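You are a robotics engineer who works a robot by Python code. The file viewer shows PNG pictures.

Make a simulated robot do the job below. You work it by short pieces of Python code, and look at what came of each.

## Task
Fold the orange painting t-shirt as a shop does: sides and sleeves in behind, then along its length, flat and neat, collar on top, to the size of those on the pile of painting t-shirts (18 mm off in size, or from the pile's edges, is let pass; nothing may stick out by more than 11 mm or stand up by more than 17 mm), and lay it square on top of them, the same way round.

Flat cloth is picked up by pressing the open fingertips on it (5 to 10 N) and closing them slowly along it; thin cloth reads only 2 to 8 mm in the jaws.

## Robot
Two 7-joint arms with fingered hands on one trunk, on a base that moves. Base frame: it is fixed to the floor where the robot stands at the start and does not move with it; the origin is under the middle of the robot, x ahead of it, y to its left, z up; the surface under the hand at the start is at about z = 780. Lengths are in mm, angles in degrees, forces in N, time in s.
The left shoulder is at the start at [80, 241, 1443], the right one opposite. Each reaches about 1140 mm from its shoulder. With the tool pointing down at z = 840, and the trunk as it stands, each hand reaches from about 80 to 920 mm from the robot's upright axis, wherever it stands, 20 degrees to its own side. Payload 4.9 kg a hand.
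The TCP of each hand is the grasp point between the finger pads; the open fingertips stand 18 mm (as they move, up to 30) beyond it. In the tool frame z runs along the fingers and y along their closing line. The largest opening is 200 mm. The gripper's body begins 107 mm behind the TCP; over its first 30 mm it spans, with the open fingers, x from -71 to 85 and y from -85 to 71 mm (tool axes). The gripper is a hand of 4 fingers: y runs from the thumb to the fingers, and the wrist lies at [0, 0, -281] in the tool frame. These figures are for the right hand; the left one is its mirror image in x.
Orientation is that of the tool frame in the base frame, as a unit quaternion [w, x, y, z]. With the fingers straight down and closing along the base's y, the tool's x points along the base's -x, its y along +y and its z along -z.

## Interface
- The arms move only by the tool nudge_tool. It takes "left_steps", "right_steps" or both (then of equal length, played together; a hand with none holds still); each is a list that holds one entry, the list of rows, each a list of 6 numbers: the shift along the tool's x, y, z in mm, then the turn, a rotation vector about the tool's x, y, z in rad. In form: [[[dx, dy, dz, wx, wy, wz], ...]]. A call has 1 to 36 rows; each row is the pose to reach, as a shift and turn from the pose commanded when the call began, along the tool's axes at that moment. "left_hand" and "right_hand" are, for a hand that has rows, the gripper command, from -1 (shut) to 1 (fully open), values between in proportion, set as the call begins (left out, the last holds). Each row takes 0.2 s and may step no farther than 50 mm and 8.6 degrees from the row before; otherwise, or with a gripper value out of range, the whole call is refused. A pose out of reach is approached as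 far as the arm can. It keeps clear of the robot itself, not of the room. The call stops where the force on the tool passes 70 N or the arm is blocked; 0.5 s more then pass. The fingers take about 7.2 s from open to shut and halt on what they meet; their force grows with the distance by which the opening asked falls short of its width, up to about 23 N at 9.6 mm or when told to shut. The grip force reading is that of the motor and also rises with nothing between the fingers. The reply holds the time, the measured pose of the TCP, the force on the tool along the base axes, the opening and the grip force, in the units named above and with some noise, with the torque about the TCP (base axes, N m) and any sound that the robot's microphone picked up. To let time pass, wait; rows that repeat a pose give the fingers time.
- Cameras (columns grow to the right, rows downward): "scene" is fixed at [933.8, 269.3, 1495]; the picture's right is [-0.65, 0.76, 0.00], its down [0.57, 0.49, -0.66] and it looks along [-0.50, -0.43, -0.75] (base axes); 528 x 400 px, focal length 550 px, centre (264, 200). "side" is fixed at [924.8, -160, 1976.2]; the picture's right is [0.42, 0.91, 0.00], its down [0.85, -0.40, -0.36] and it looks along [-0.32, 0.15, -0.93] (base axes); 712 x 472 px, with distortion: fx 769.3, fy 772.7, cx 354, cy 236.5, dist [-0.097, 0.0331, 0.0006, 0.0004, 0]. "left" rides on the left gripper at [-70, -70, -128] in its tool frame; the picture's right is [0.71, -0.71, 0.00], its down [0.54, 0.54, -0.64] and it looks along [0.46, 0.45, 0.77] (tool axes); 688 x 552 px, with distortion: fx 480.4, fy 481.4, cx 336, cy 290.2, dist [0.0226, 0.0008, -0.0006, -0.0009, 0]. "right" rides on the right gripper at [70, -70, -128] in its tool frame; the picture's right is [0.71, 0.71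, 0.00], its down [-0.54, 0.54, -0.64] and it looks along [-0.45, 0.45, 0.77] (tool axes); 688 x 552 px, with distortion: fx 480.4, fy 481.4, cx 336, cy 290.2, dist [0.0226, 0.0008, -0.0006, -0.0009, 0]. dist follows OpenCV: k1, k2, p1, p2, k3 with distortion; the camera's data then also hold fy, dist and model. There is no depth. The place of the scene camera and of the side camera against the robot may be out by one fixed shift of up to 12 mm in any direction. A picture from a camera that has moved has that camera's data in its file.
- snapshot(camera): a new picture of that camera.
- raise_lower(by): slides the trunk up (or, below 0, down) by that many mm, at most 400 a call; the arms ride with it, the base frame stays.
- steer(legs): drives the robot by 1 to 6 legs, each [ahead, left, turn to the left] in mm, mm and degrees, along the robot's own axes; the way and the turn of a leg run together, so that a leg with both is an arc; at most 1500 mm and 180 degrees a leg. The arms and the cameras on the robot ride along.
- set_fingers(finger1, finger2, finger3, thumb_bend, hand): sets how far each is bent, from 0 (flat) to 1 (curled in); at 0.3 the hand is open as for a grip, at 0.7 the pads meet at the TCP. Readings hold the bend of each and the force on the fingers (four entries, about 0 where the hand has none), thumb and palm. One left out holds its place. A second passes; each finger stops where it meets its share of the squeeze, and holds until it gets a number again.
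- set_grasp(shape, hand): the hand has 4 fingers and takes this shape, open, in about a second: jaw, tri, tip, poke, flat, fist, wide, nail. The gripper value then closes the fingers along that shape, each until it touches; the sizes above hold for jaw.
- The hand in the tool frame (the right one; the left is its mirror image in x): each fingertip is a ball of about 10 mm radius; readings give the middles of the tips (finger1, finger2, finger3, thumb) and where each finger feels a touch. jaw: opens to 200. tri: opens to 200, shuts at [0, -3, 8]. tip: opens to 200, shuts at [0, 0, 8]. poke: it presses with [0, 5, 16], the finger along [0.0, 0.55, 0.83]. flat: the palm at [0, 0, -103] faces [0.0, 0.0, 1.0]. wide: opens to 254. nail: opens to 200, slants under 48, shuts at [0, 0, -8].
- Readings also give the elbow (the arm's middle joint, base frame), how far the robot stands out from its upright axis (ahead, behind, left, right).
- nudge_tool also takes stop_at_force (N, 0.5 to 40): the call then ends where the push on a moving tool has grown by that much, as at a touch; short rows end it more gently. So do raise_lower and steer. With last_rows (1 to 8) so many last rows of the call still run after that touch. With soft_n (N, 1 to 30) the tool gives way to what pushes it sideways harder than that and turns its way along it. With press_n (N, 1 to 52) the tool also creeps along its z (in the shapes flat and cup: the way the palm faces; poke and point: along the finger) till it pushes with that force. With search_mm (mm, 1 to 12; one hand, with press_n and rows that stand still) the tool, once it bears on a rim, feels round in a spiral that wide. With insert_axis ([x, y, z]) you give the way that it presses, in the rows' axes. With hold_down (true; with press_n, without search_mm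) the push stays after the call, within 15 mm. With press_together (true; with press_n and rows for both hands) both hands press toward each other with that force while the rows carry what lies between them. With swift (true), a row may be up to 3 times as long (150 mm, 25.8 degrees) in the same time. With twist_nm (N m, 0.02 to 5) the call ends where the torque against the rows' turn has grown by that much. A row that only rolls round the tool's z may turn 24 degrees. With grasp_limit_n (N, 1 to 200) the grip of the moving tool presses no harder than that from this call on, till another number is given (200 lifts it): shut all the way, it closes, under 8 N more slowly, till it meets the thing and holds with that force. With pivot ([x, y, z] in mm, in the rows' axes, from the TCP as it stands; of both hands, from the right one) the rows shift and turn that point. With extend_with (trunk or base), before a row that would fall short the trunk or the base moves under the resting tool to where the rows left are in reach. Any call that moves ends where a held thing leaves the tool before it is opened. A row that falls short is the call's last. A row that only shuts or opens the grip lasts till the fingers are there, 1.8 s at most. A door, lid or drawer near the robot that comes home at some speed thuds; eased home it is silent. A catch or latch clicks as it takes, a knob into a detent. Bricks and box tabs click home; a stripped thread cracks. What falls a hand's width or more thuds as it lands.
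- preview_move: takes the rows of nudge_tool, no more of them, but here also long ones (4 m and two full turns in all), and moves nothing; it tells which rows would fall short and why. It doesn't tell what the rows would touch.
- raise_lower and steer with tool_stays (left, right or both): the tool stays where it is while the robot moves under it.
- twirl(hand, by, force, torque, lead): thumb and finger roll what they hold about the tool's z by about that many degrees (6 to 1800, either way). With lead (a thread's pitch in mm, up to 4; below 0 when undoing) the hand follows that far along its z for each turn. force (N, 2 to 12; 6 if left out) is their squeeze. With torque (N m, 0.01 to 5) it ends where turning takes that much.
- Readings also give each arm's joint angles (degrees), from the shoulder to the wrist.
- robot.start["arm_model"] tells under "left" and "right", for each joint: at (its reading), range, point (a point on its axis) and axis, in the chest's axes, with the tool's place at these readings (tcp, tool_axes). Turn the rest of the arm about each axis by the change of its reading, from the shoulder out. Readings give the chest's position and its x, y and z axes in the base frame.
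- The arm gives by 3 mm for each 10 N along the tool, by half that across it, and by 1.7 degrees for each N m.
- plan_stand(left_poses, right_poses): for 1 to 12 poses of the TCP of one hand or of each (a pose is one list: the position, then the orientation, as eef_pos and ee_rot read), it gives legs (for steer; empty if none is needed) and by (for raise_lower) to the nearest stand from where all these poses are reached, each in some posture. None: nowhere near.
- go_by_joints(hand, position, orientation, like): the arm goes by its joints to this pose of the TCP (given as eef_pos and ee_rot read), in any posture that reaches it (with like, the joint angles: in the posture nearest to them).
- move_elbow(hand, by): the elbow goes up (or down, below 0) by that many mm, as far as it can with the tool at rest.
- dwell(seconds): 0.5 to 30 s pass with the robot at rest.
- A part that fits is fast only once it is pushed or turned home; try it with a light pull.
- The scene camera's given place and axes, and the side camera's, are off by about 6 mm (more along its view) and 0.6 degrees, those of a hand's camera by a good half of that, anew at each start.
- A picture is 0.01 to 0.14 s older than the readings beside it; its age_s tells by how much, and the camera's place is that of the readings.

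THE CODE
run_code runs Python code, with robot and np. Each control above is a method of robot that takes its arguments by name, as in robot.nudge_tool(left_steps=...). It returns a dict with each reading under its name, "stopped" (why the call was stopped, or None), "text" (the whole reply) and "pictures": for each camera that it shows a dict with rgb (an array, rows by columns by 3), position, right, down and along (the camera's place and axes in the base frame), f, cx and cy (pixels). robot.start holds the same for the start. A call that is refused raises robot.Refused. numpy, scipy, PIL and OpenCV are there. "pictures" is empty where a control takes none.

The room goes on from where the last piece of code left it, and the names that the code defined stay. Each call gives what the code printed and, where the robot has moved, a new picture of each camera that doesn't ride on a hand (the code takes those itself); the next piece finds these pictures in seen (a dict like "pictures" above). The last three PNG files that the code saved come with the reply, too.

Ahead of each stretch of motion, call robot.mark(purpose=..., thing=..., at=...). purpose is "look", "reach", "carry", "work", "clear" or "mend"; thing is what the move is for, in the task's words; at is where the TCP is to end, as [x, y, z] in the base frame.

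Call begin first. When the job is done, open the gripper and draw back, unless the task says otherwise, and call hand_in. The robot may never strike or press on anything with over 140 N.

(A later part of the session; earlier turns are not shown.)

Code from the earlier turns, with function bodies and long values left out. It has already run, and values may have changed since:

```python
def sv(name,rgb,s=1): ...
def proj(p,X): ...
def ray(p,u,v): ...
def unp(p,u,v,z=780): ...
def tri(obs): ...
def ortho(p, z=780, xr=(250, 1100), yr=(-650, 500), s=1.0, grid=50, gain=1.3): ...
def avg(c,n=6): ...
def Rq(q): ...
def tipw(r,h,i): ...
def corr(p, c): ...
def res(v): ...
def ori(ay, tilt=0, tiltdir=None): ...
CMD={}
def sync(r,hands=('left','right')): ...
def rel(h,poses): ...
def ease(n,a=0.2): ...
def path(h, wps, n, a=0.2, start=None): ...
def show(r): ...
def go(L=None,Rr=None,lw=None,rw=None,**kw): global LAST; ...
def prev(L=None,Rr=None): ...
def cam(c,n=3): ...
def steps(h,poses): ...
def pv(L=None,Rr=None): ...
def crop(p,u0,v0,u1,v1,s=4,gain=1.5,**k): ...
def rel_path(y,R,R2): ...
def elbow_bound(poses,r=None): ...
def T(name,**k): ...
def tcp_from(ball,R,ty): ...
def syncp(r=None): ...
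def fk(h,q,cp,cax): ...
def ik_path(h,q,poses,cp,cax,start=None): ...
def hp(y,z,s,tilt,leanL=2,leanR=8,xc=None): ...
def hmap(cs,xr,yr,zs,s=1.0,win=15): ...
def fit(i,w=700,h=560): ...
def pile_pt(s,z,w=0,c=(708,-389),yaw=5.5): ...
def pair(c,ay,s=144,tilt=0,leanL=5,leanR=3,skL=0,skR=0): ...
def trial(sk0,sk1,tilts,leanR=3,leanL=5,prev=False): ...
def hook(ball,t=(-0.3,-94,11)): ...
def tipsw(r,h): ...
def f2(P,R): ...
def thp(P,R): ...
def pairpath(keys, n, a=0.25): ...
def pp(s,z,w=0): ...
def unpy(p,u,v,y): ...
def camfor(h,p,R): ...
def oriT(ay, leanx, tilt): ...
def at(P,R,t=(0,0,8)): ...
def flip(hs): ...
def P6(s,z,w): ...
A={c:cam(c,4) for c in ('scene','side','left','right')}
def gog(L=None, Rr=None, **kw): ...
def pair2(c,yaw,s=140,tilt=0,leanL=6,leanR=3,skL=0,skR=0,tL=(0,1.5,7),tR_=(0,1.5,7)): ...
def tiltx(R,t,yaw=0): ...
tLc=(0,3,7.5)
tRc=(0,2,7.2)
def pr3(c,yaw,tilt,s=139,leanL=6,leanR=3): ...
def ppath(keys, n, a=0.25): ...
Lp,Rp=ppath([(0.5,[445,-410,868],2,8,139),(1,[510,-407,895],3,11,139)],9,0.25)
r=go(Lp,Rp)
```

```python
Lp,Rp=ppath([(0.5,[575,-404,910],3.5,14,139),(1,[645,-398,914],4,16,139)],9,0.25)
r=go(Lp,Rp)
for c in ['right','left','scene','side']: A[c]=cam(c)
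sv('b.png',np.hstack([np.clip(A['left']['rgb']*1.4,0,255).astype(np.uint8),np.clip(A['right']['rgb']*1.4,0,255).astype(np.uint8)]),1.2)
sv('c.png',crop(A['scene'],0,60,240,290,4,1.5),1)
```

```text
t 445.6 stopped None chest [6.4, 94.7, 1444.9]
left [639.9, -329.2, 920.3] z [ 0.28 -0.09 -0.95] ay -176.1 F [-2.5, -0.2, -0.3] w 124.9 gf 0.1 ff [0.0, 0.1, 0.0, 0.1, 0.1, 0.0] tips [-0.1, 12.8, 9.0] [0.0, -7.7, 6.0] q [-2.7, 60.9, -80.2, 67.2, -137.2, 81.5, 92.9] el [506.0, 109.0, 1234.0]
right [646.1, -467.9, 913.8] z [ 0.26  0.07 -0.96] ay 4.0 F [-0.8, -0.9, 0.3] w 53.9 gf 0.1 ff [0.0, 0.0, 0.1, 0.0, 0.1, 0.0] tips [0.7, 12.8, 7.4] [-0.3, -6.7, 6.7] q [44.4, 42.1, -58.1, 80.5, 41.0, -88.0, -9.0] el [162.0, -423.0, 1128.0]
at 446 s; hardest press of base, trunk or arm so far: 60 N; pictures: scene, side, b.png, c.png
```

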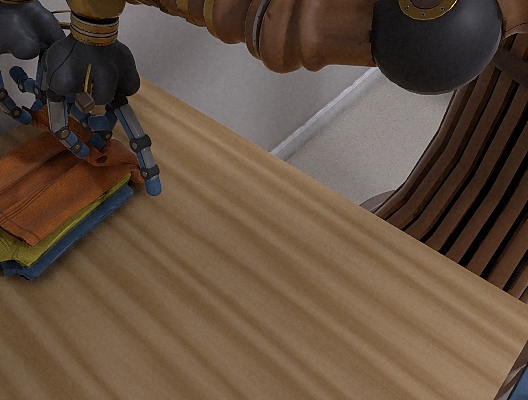

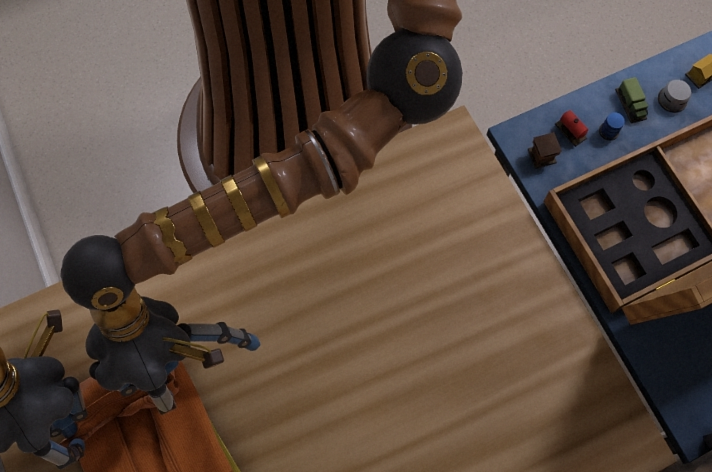

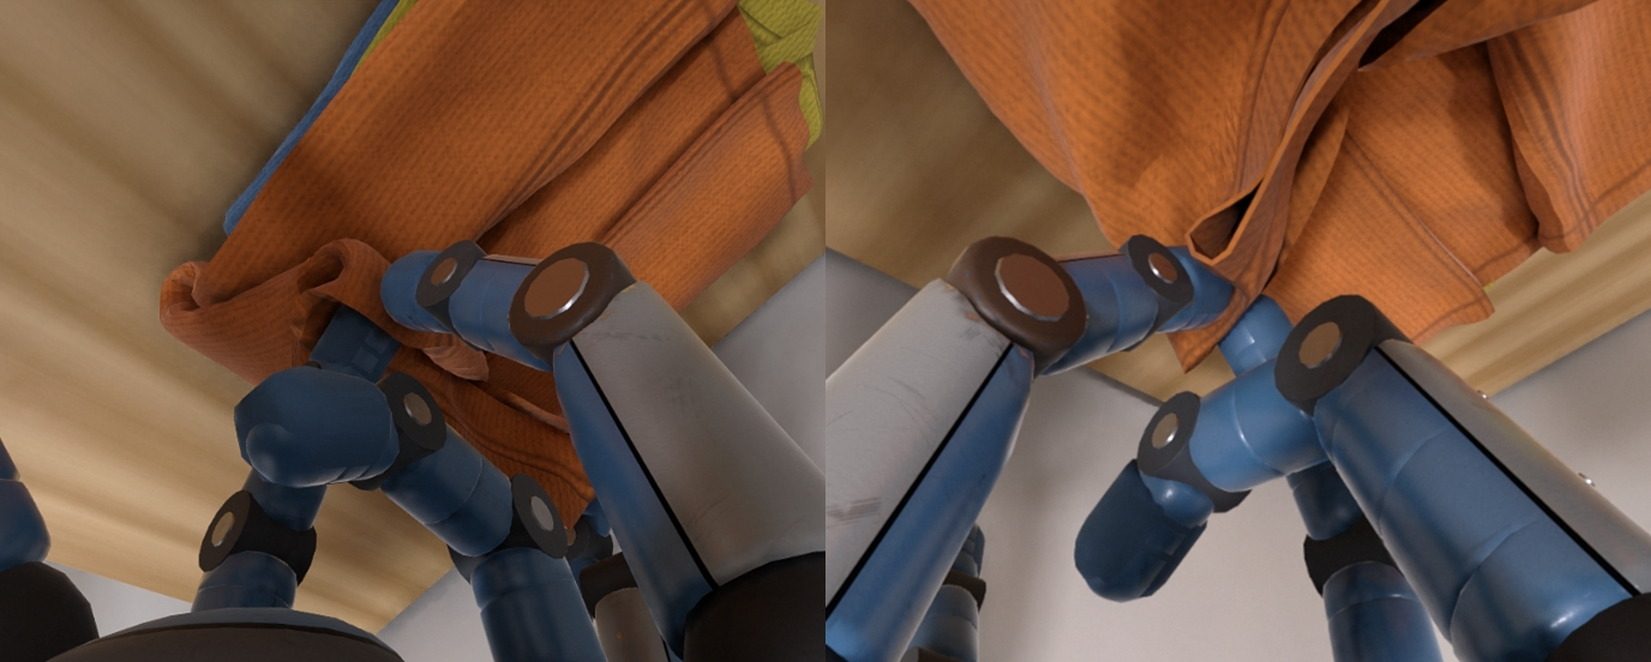

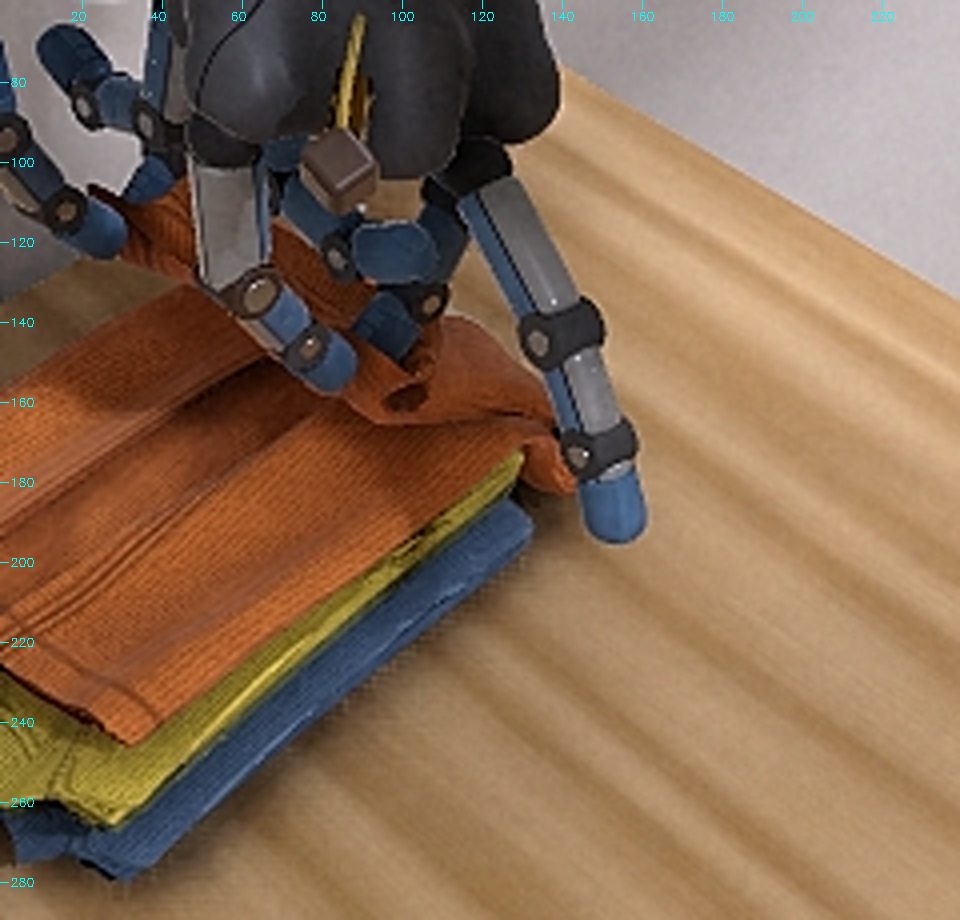

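```python
Lp,Rp=ppath([(0.55,[700,-393,908],4.5,18,139),(1,[742,-389,893],5,19,139)],9,0.25)
print(pv(Lp,Rp))
r=go(Lp,Rp)
for c in ['right','left','scene','side']: A[c]=cam(c)
sv('b.png',np.hstack([np.clip(A['left']['rgb']*1.4,0,255).astype(np.uint8),np.clip(A['right']['rgb']*1.4,0,255).astype(np.uint8)]),1.2)
sv('c.png',crop(A['scene'],0,80,200,290,4.5,1.3),1)
sv('a.png',np.hstack([ortho(A[c],z=862,xr=(520,860),yr=(-540,-240),s=1.8) for c in ('side','left','right')]),1)
```

```text
every row is in reach
t 448.5 stopped None chest [7.1, 94.9, 1444.3]
left [736.4, -320.3, 899.4] z [ 0.33 -0.08 -0.94] ay -175.2 F [-1.3, -0.3, 0.5] w 124.9 gf 0.1 ff [0.0, 0.1, 0.1, 0.0, 0.0, 0.0] tips [-0.1, 12.8, 9.0] [0.3, -7.5, 7.1] q [-5.3, 63.1, -79.1, 51.3, -136.4, 72.4, 84.2] el [504.0, 91.0, 1249.0]
right [743.7, -459.7, 897.9] z [ 0.31  0.08 -0.95] ay 4.6 F [-1.5, -1.8, -0.4] w 53.9 gf 0.1 ff [0.1, 0.0, 0.1, 0.1, 0.0, 0.1] tips [0.7, 12.8, 7.4] [-0.3, -6.7, 6.7] q [31.4, 49.5, -54.6, 61.1, 44.5, -76.2, -11.3] el [242.0, -410.0, 1172.0]
at 449 s; hardest press of base, trunk or arm so far: 60 N; pictures: scene, side, b.png, c.png, a.png
```

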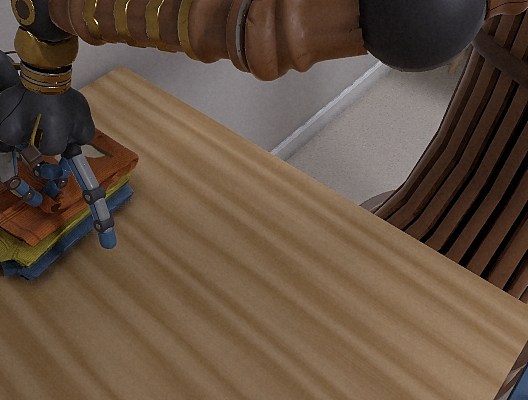

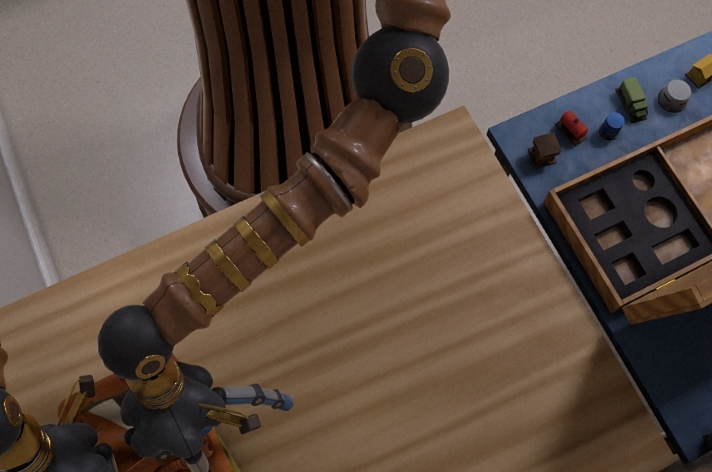

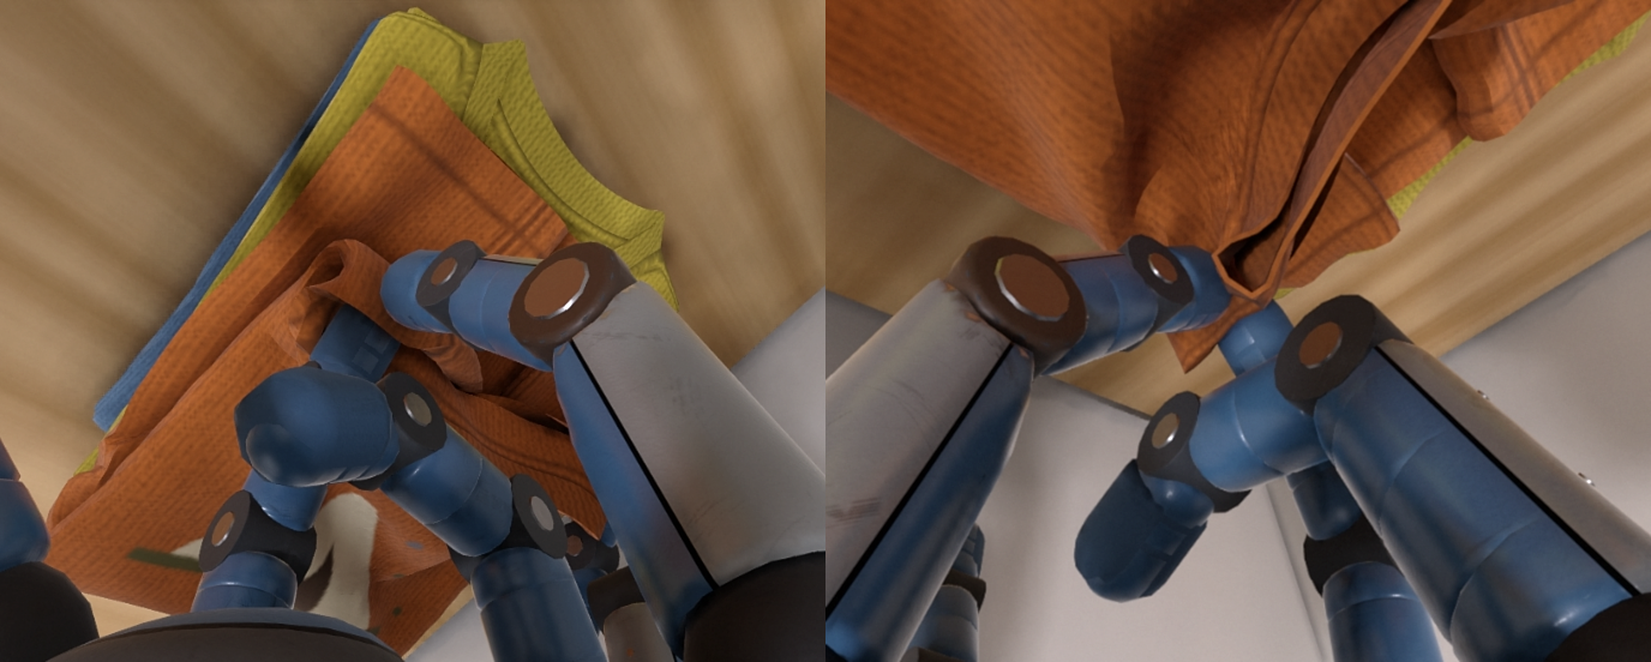

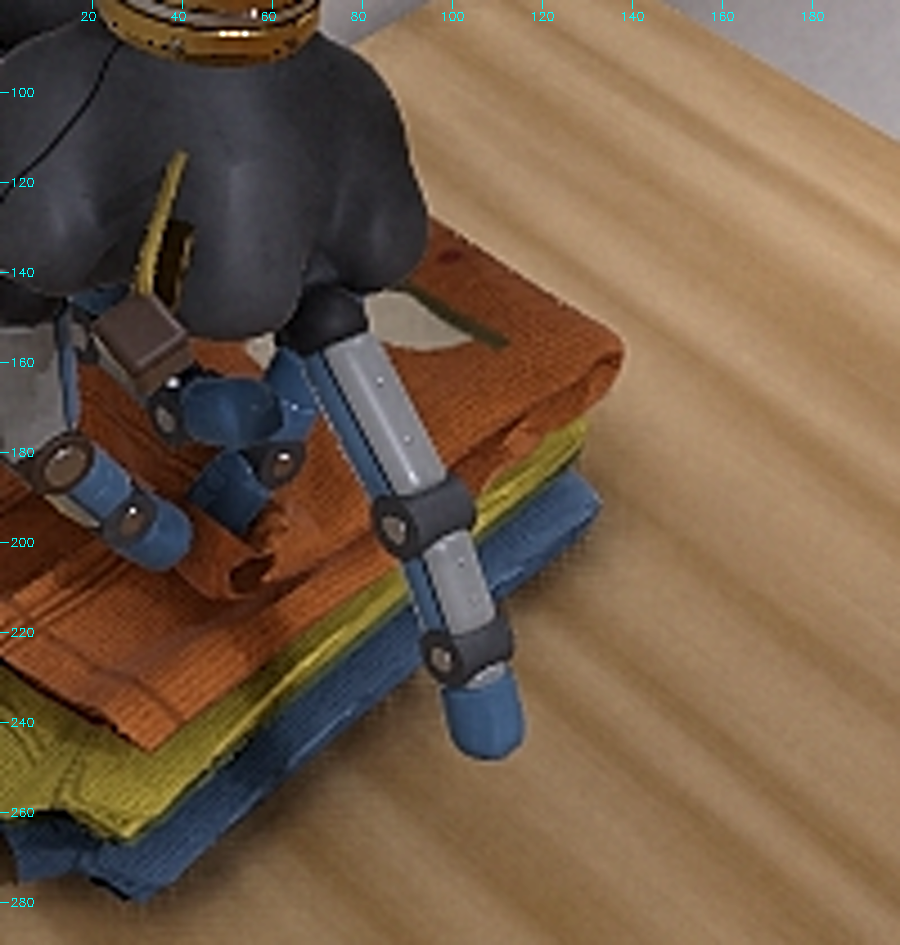

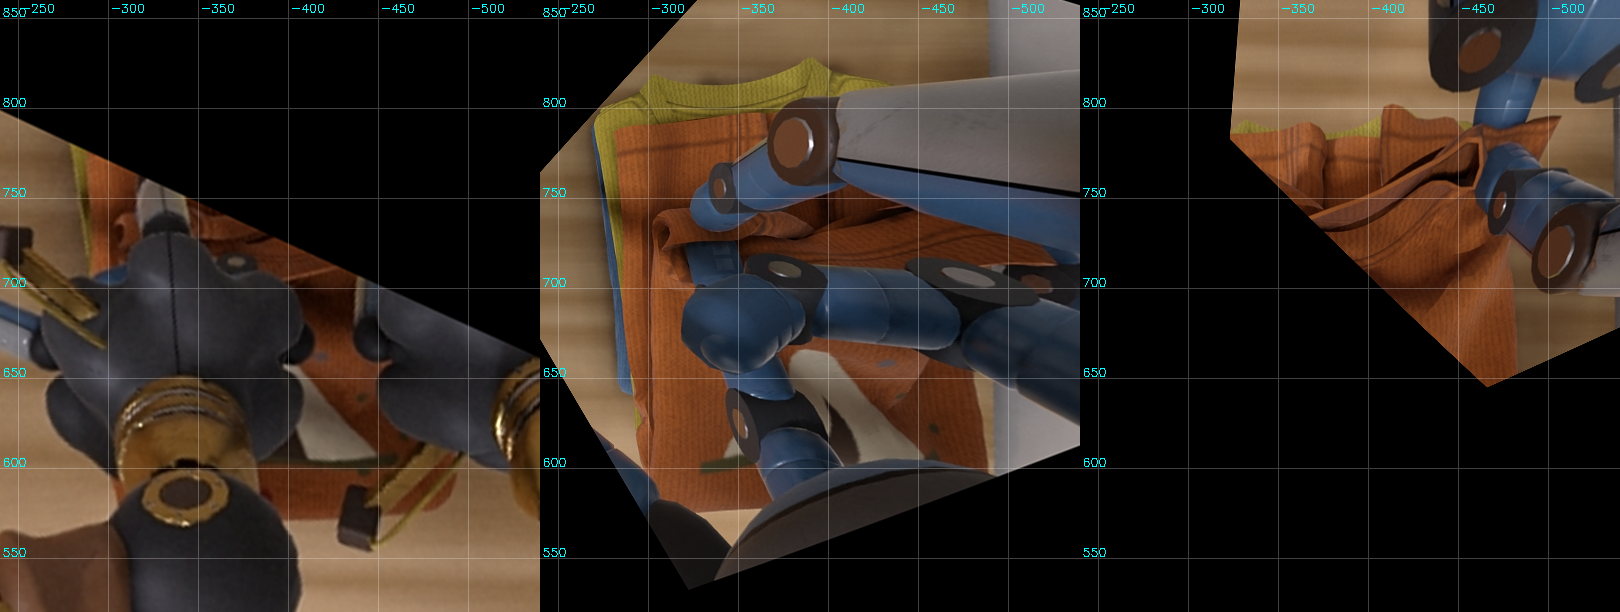

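```python
Lp,Rp=ppath([(0.5,[750,-387,888],6.3,19,140),(1,[755,-386,876],7,19,141)],6,0.3)
r=go(Lp+[Lp[-1]],Rp+[Rp[-1]]); print(tipsw(r,'right')); print(tipsw(r,'left'))
for c in ['right','left','scene','side']: A[c]=cam(c)
sv('b.png',np.hstack([np.clip(A['left']['rgb']*1.4,0,255).astype(np.uint8),np.clip(A['right']['rgb']*1.4,0,255).astype(np.uint8)]),1.2)
sv('a.png',np.hstack([ortho(A[c],z=862,xr=(520,860),yr=(-540,-240),s=1.8) for c in ('side','left','right')]),1)
```

```text
t 450.5 stopped None chest [7.2, 94.9, 1444.4]
left [746.8, -317.4, 881.7] z [ 0.33 -0.07 -0.94] ay -173.1 F [-0.3, -0.2, 0.4] w 124.9 gf 0.0 ff [0.0, 0.0, 0.0, 0.1, 0.0, 0.0] tips [-0.7, 11.7, 9.2] [0.3, -7.5, 7.1] q [-7.0, 62.7, -78.7, 46.4, -136.3, 69.9, 84.3] el [497.0, 81.0, 1247.0]
right [759.3, -457.0, 880.7] z [ 0.31  0.09 -0.95] ay 6.7 F [-1.3, -2.3, 0.6] w 53.9 gf 0.1 ff [0.0, 0.0, 0.0, 0.0, 0.1, 0.1] tips [0.7, 12.8, 7.4] [-0.3, -6.7, 6.7] q [28.1, 50.9, -53.8, 54.4, 46.1, -72.9, -15.3] el [260.0, -401.0, 1182.0]
[[ 745.1 -486.4  934. ]
 [ 773.5 -454.3  877.8]
 [ 774.6 -592.   881.8]
 [ 755.1 -457.5  872.2]]
[[ 732.2 -178.3  876.8]
 [ 738.8 -318.7  869.2]
 [ 725.9 -287.   931.8]
 [ 756.2 -317.3  877.5]]
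at 452 s; hardest press of base, trunk or arm so far: 60 N; pictures: scene, side, b.png, a.png
```

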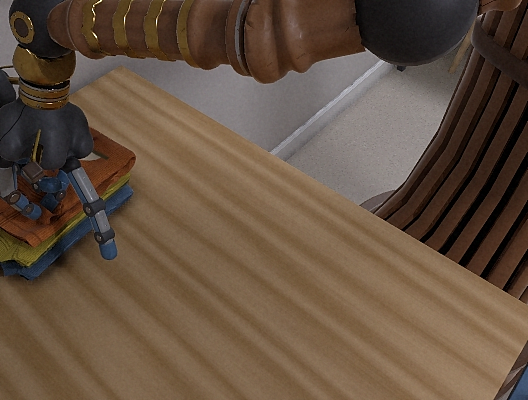

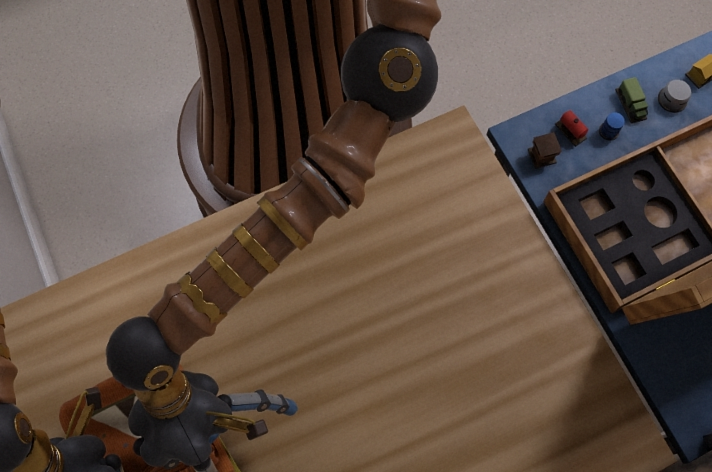

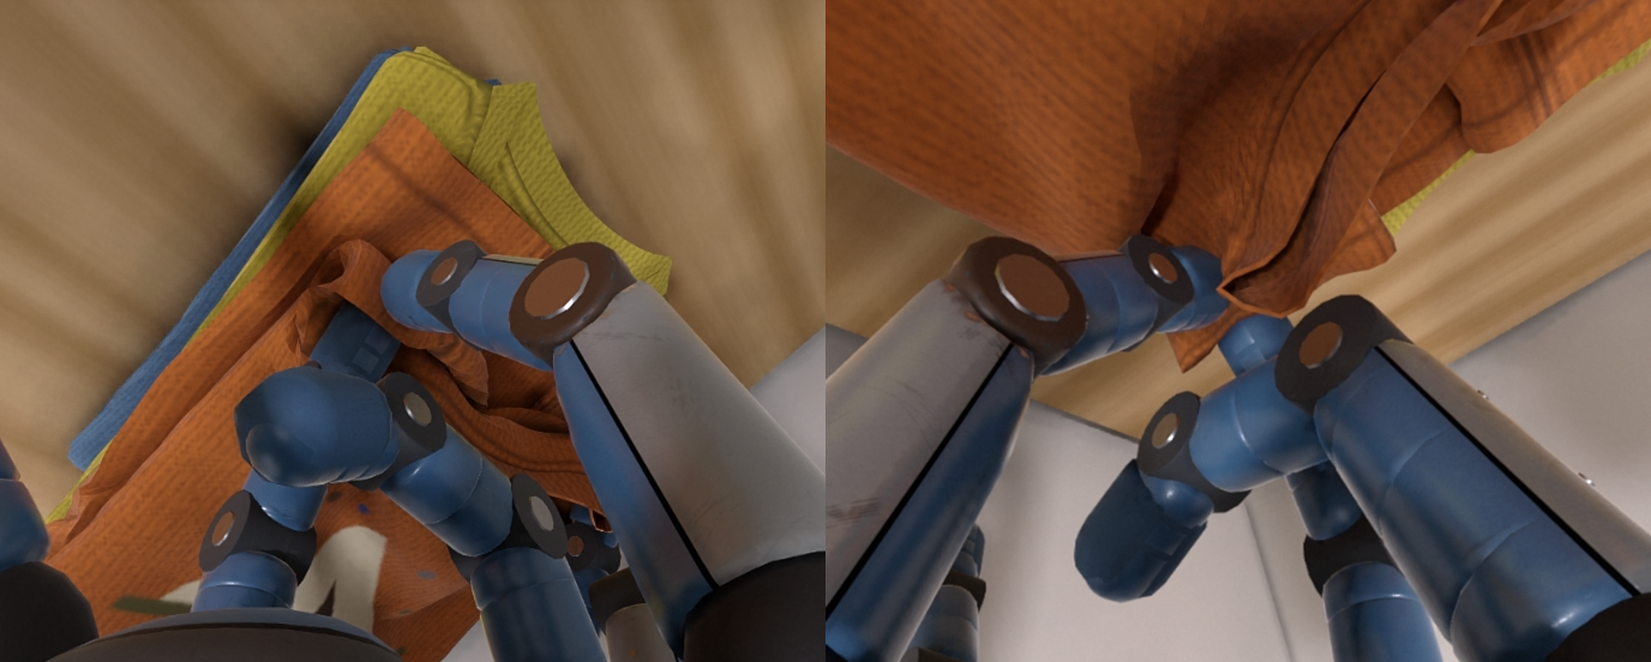

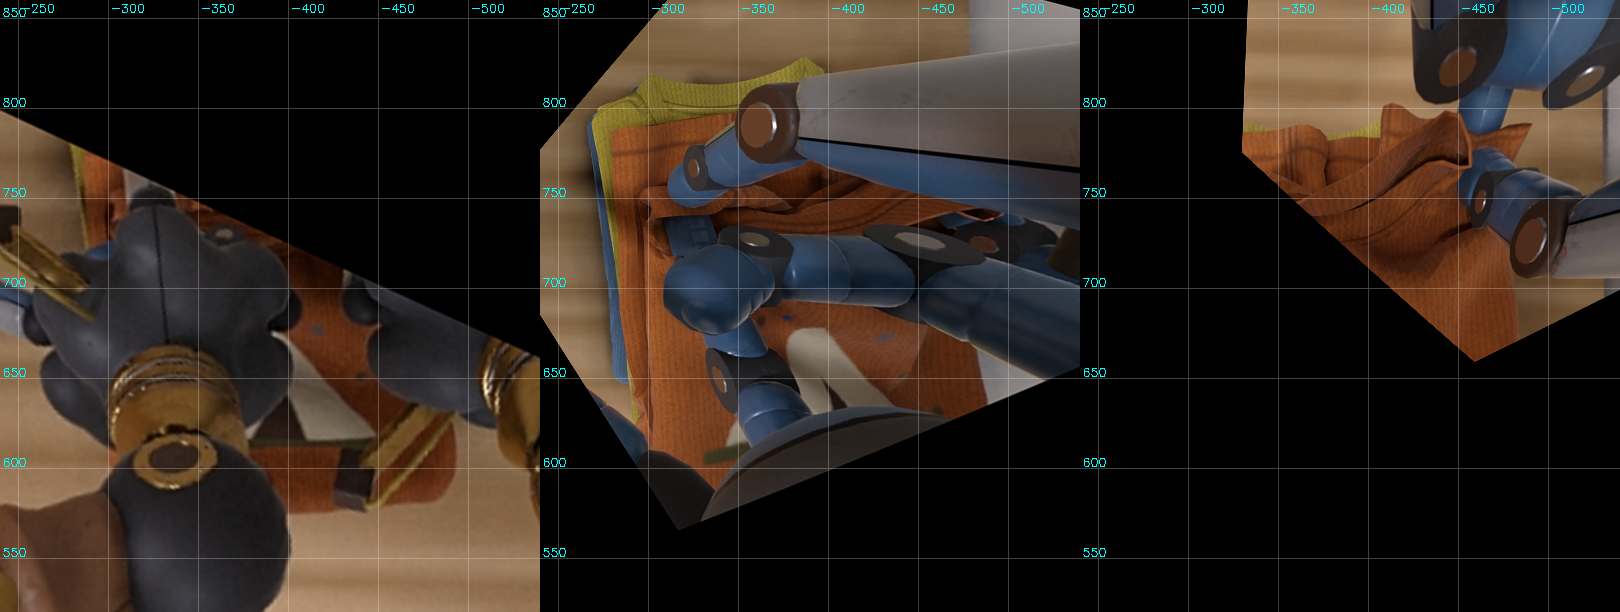

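```python
robot.mark(purpose='work',thing='collar of the orange t-shirt',at=[800,-452,884])
r=robot.set_fingers(thumb_bend=0.48,hand='left'); LAST=r
r=robot.set_fingers(finger2=0.48,hand='right'); LAST=r
r=robot.dwell(seconds=0.8); LAST=r; show(r); print(tipsw(r,'right')); print(tipsw(r,'left'))
for c in ['right','left','scene','side']: A[c]=cam(c)
sv('b.png',np.hstack([np.clip(A['left']['rgb']*1.4,0,255).astype(np.uint8),np.clip(A['right']['rgb']*1.4,0,255).astype(np.uint8)]),1.2)
sv('c.png',crop(A['scene'],0,120,160,290,5.5,1.3),1)
```

```text
t 456.3 stopped None chest [7.5, 94.9, 1444.3]
left [746.3, -316.7, 882.0] z [ 0.34 -0.07 -0.94] ay -173.0 F [-0.1, -0.8, 0.6] w 138.9 gf 0.0 ff [0.0, 0.0, 0.0, 0.1, 0.0, 0.1] tips [-0.1, 3.2, 3.5] [0.2, -64.2, 8.1] q [-6.8, 62.7, -78.8, 46.9, -136.4, 70.1, 84.6] el [498.0, 82.0, 1247.0]
right [759.5, -457.1, 880.6] z [ 0.31  0.09 -0.95] ay 6.7 F [-1.0, -2.1, 0.4] w 50.0 gf 0.2 ff [0.0, 0.0, 0.1, 0.0, 0.0, 0.1] tips [0.0, 52.9, 7.7] [0.4, -1.8, 2.9] q [28.1, 50.9, -53.8, 54.5, 46.0, -72.9, -15.2] el [260.0, -401.0, 1181.0]
[[ 745.3 -486.5  933.9]
 [ 811.7 -450.6  890. ]
 [ 774.8 -592.1  881.7]
 [ 758.6 -456.7  877.3]]
[[ 731.5 -177.6  877. ]
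 [ 744.5 -317.2  877.7]
 [ 725.2 -286.3  932. ]
 [ 809.2 -310.1  895.5]]
at 458 s; hardest press of base, trunk or arm so far: 60 N; pictures: scene, side, b.png, c.png
```

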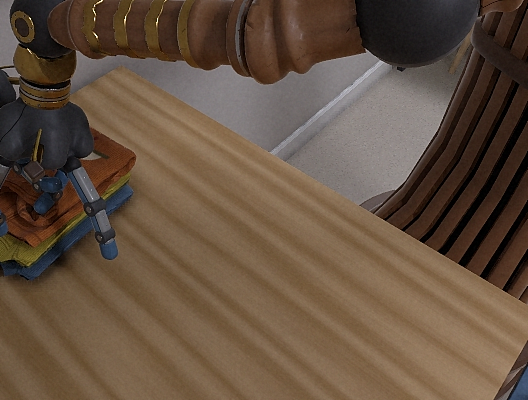

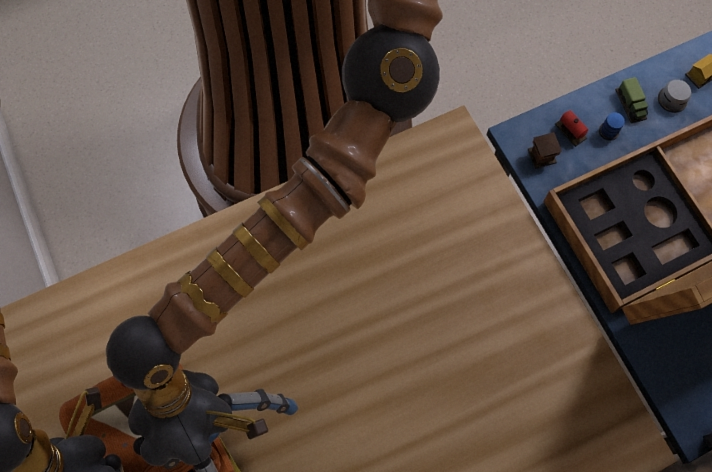

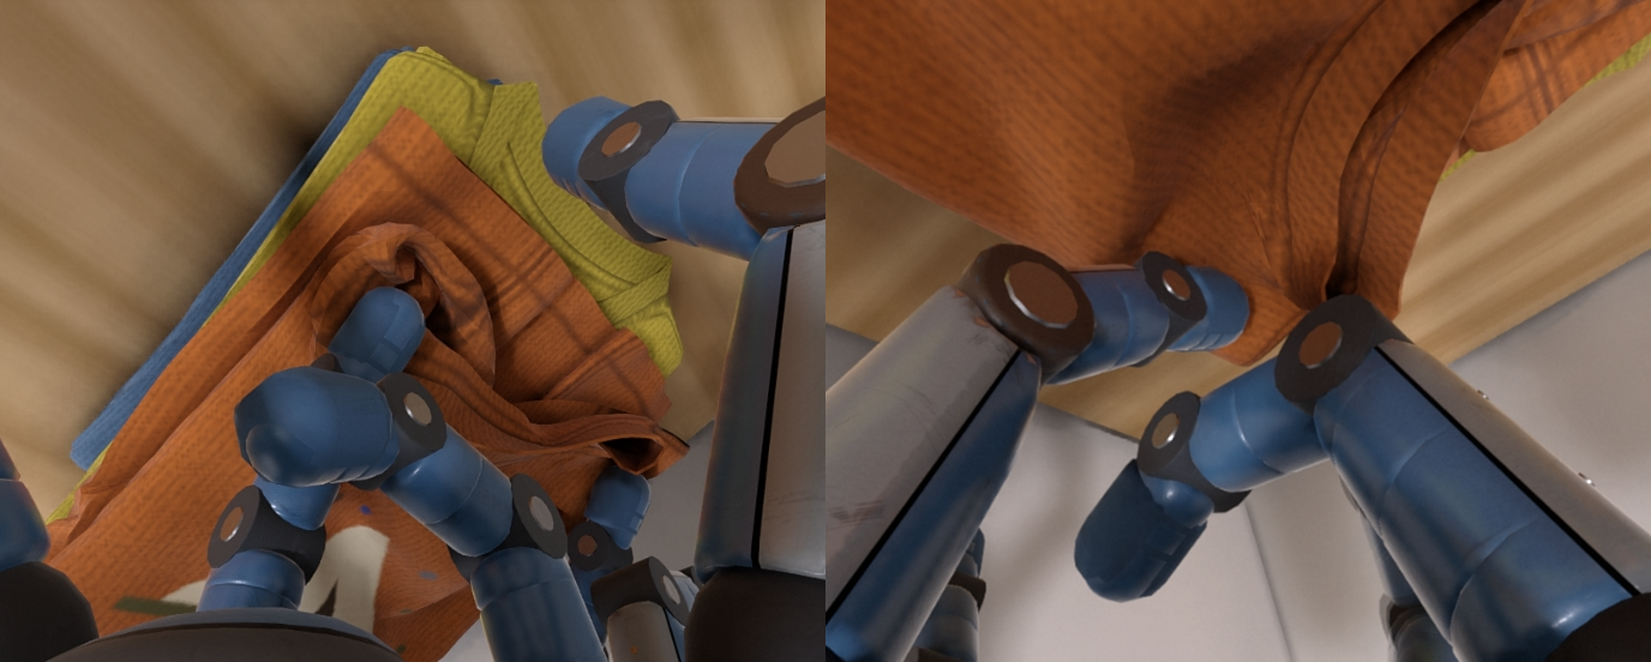

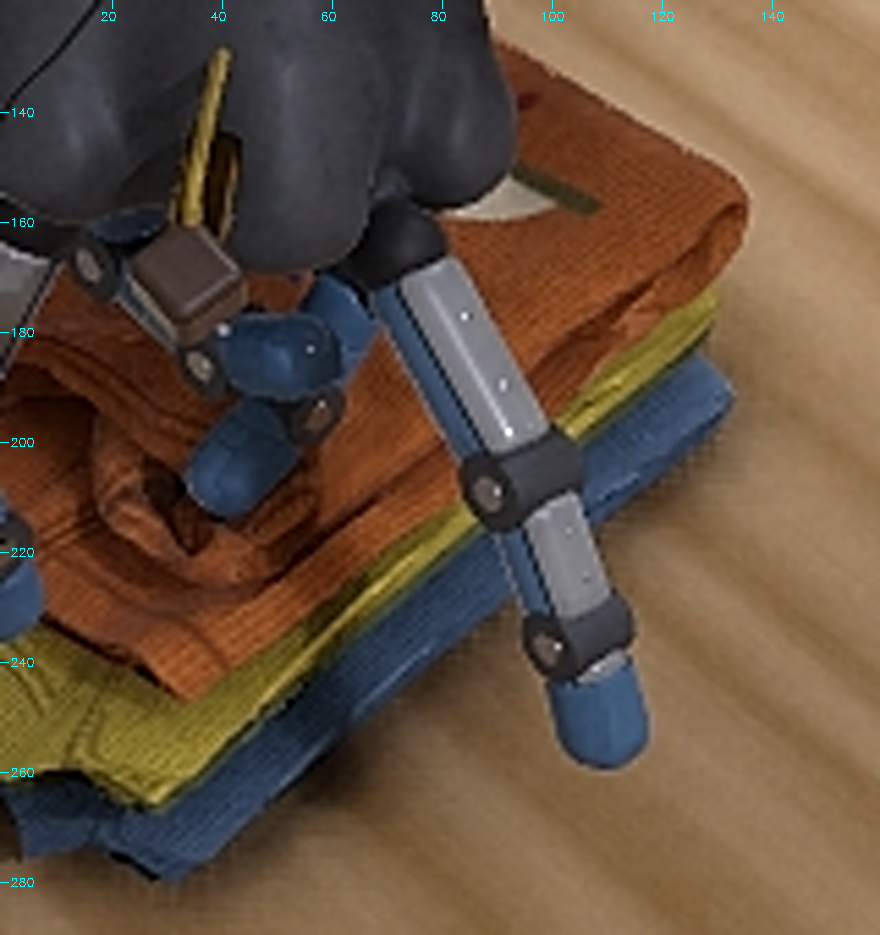

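```python
sync(r)
d=np.array([np.cos(np.radians(6)),np.sin(np.radians(6)),0])
pl,Rl=CMD['left']; pr,Rr_=CMD['right']
Lp=path('left',[(0.25,pl+6*d+[0,0,-7],Rl),(1,pl+38*d+[0,-3,-7],Rl)],8,0.25)
Rp=path('right',[(0.25,pr+6*d+[0,0,-4],Rr_),(1,pr+38*d+[0,0,-4],Rr_)],8,0.25)
print(pv(Lp,Rp))
r=gog(Lp,Rp); print(tipsw(r,'right')); print(tipsw(r,'left'))
for c in ['right','left','scene','side']: A[c]=cam(c)
sv('b.png',np.hstack([np.clip(A['left']['rgb']*1.4,0,255).astype(np.uint8),np.clip(A['right']['rgb']*1.4,0,255).astype(np.uint8)]),1.2)
sv('c.png',crop(A['scene'],0,120,160,290,5.5,1.3),1)
```

```text
every row is in reach
t 460.8 stopped None chest [7.8, 94.9, 1444.3]
left [783.8, -316.3, 875.0] z [ 0.33 -0.07 -0.94] ay -173.1 F [-2.3, 0.3, 1.1] w 138.9 gf 0.0 ff [0.0, 0.0, 0.0, 0.0, 0.1, 0.0] tips [-0.1, 3.2, 3.5] [0.2, -64.2, 8.1] q [-11.6, 64.6, -76.7, 33.6, -133.0, 64.6, 77.3] el [484.0, 51.0, 1261.0]
right [798.2, -453.6, 876.5] z [ 0.31  0.09 -0.95] ay 6.7 F [-0.8, -1.8, -0.3] w 50.0 gf 0.0 ff [0.0, 0.0, 0.1, 0.1, 0.1, 0.0] tips [0.2, 65.4, 8.8] [0.4, -1.8, 2.9] q [20.4, 55.9, -51.2, 40.7, 48.7, -67.9, -18.8] el [307.0, -379.0, 1215.0]
[[ 784.  -483.   929.8]
 [ 862.5 -445.4  888.8]
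 [ 813.5 -588.6  877.6]
 [ 797.3 -453.2  873.2]]
[[ 769.1 -177.2  870.5]
 [ 782.  -316.8  870.7]
 [ 762.9 -286.   925.2]
 [ 846.8 -309.8  888.3]]
at 461 s; hardest press of base, trunk or arm so far: 60 N; pictures: scene, side, b.png, c.png
```

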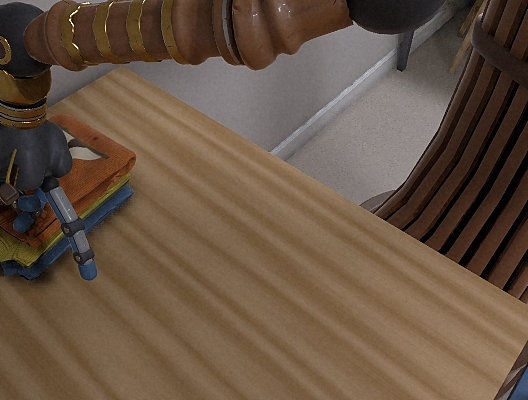

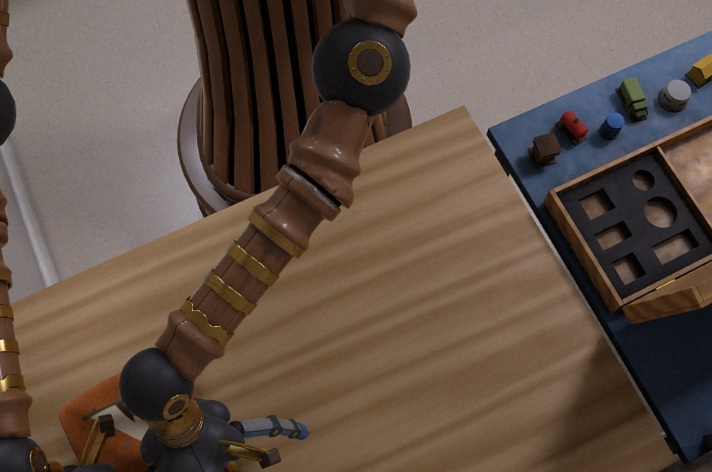

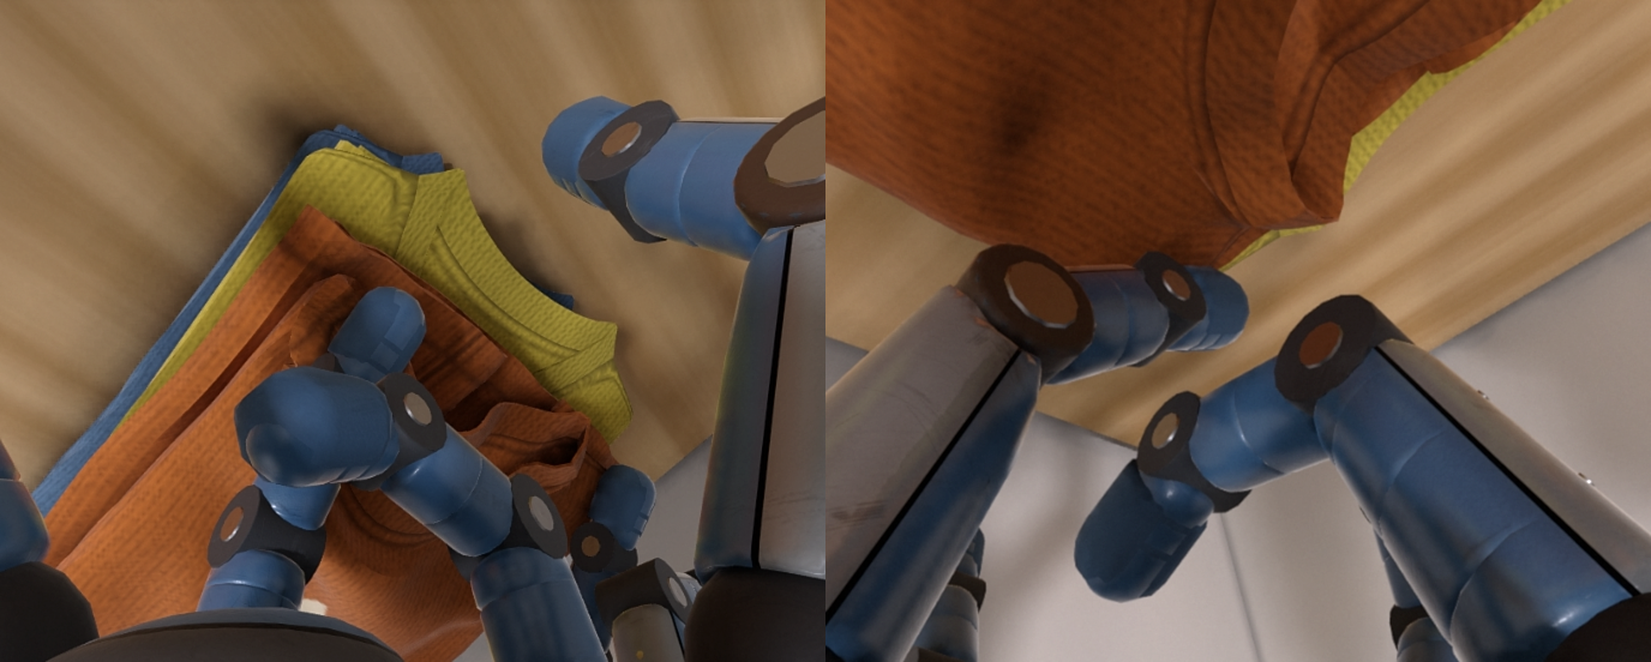

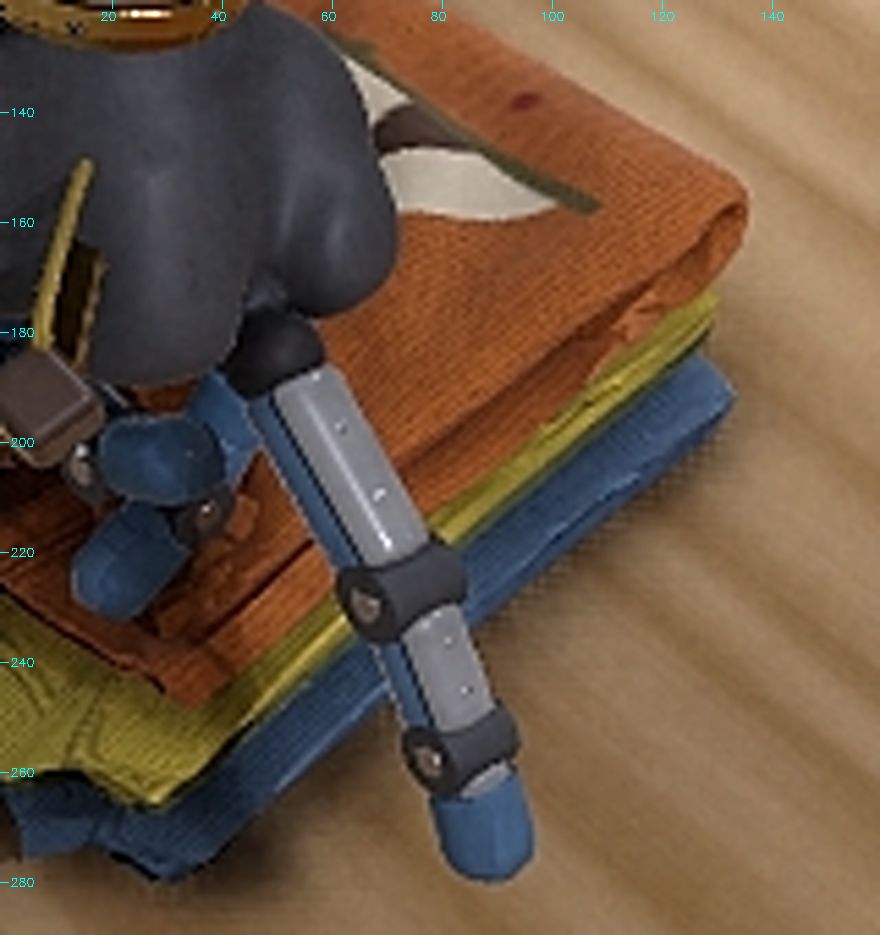

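```python
robot.mark(purpose='look',thing='folded orange t-shirt',at=[760,-290,965])
sync(r)
pl,Rl=CMD['left']; pr,Rr_=CMD['right']
Lp=path('left',[(0.35,pl+[-2,3,32],Rl),(1,pl+[-30,30,95],Rl)],8,0.25)
Rp=path('right',[(0.35,pr+[-3,0,32],Rr_),(1,pr+[-50,-15,110],Rr_)],8,0.25)
print(pv(Lp,Rp))
r=gog(Lp,Rp); print(tipsw(r,'right')); print(tipsw(r,'left'))
for c in ['right','left','scene','side']: A[c]=cam(c)
sv('b.png',np.hstack([np.clip(A['left']['rgb']*1.4,0,255).astype(np.uint8),np.clip(A['right']['rgb']*1.4,0,255).astype(np.uint8)]),1.2)
sv('c.png',crop(A['scene'],0,100,160,290,5.2,1.3),1)
sv('a.png',np.hstack([ortho(A[c],z=865,xr=(540,860),yr=(-540,-240),s=1.8) for c in ('scene','left','right')]),1)
```

```text
every row is in reach
t 463.5 stopped None chest [7.6, 94.9, 1443.9]
left [753.7, -286.1, 970.3] z [ 0.33 -0.07 -0.94] ay -173.1 F [-0.9, -0.9, -0.7] w 138.9 gf 0.1 ff [0.0, 0.1, 0.0, 0.1, 0.0, 0.1] tips [-0.1, 3.2, 3.5] [0.2, -64.2, 8.1] q [2.2, 66.0, -79.1, 63.0, -135.0, 80.5, 86.6] el [537.0, 135.0, 1270.0]
right [746.6, -468.9, 986.3] z [ 0.31  0.09 -0.95] ay 7.1 F [0.0, -0.7, -0.6] w 50.0 gf 0.0 ff [0.0, 0.1, 0.1, 0.0, 0.1, 0.0] tips [0.2, 65.4, 8.8] [0.4, -1.8, 2.9] q [32.9, 53.9, -53.2, 66.7, 47.7, -84.3, -11.3] el [247.0, -433.0, 1201.0]
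[[ 732.6 -498.5 1039.5]
 [ 810.8 -460.3  998.7]
 [ 762.9 -603.7  987.2]
 [ 745.7 -468.5  983. ]]
[[ 739.  -147.   965.8]
 [ 751.9 -286.6  966. ]
 [ 732.8 -255.8 1020.5]
 [ 816.7 -279.6  983.6]]
at 464 s; hardest press of base, trunk or arm so far: 60 N; pictures: scene, side, b.png, c.png, a.png
```

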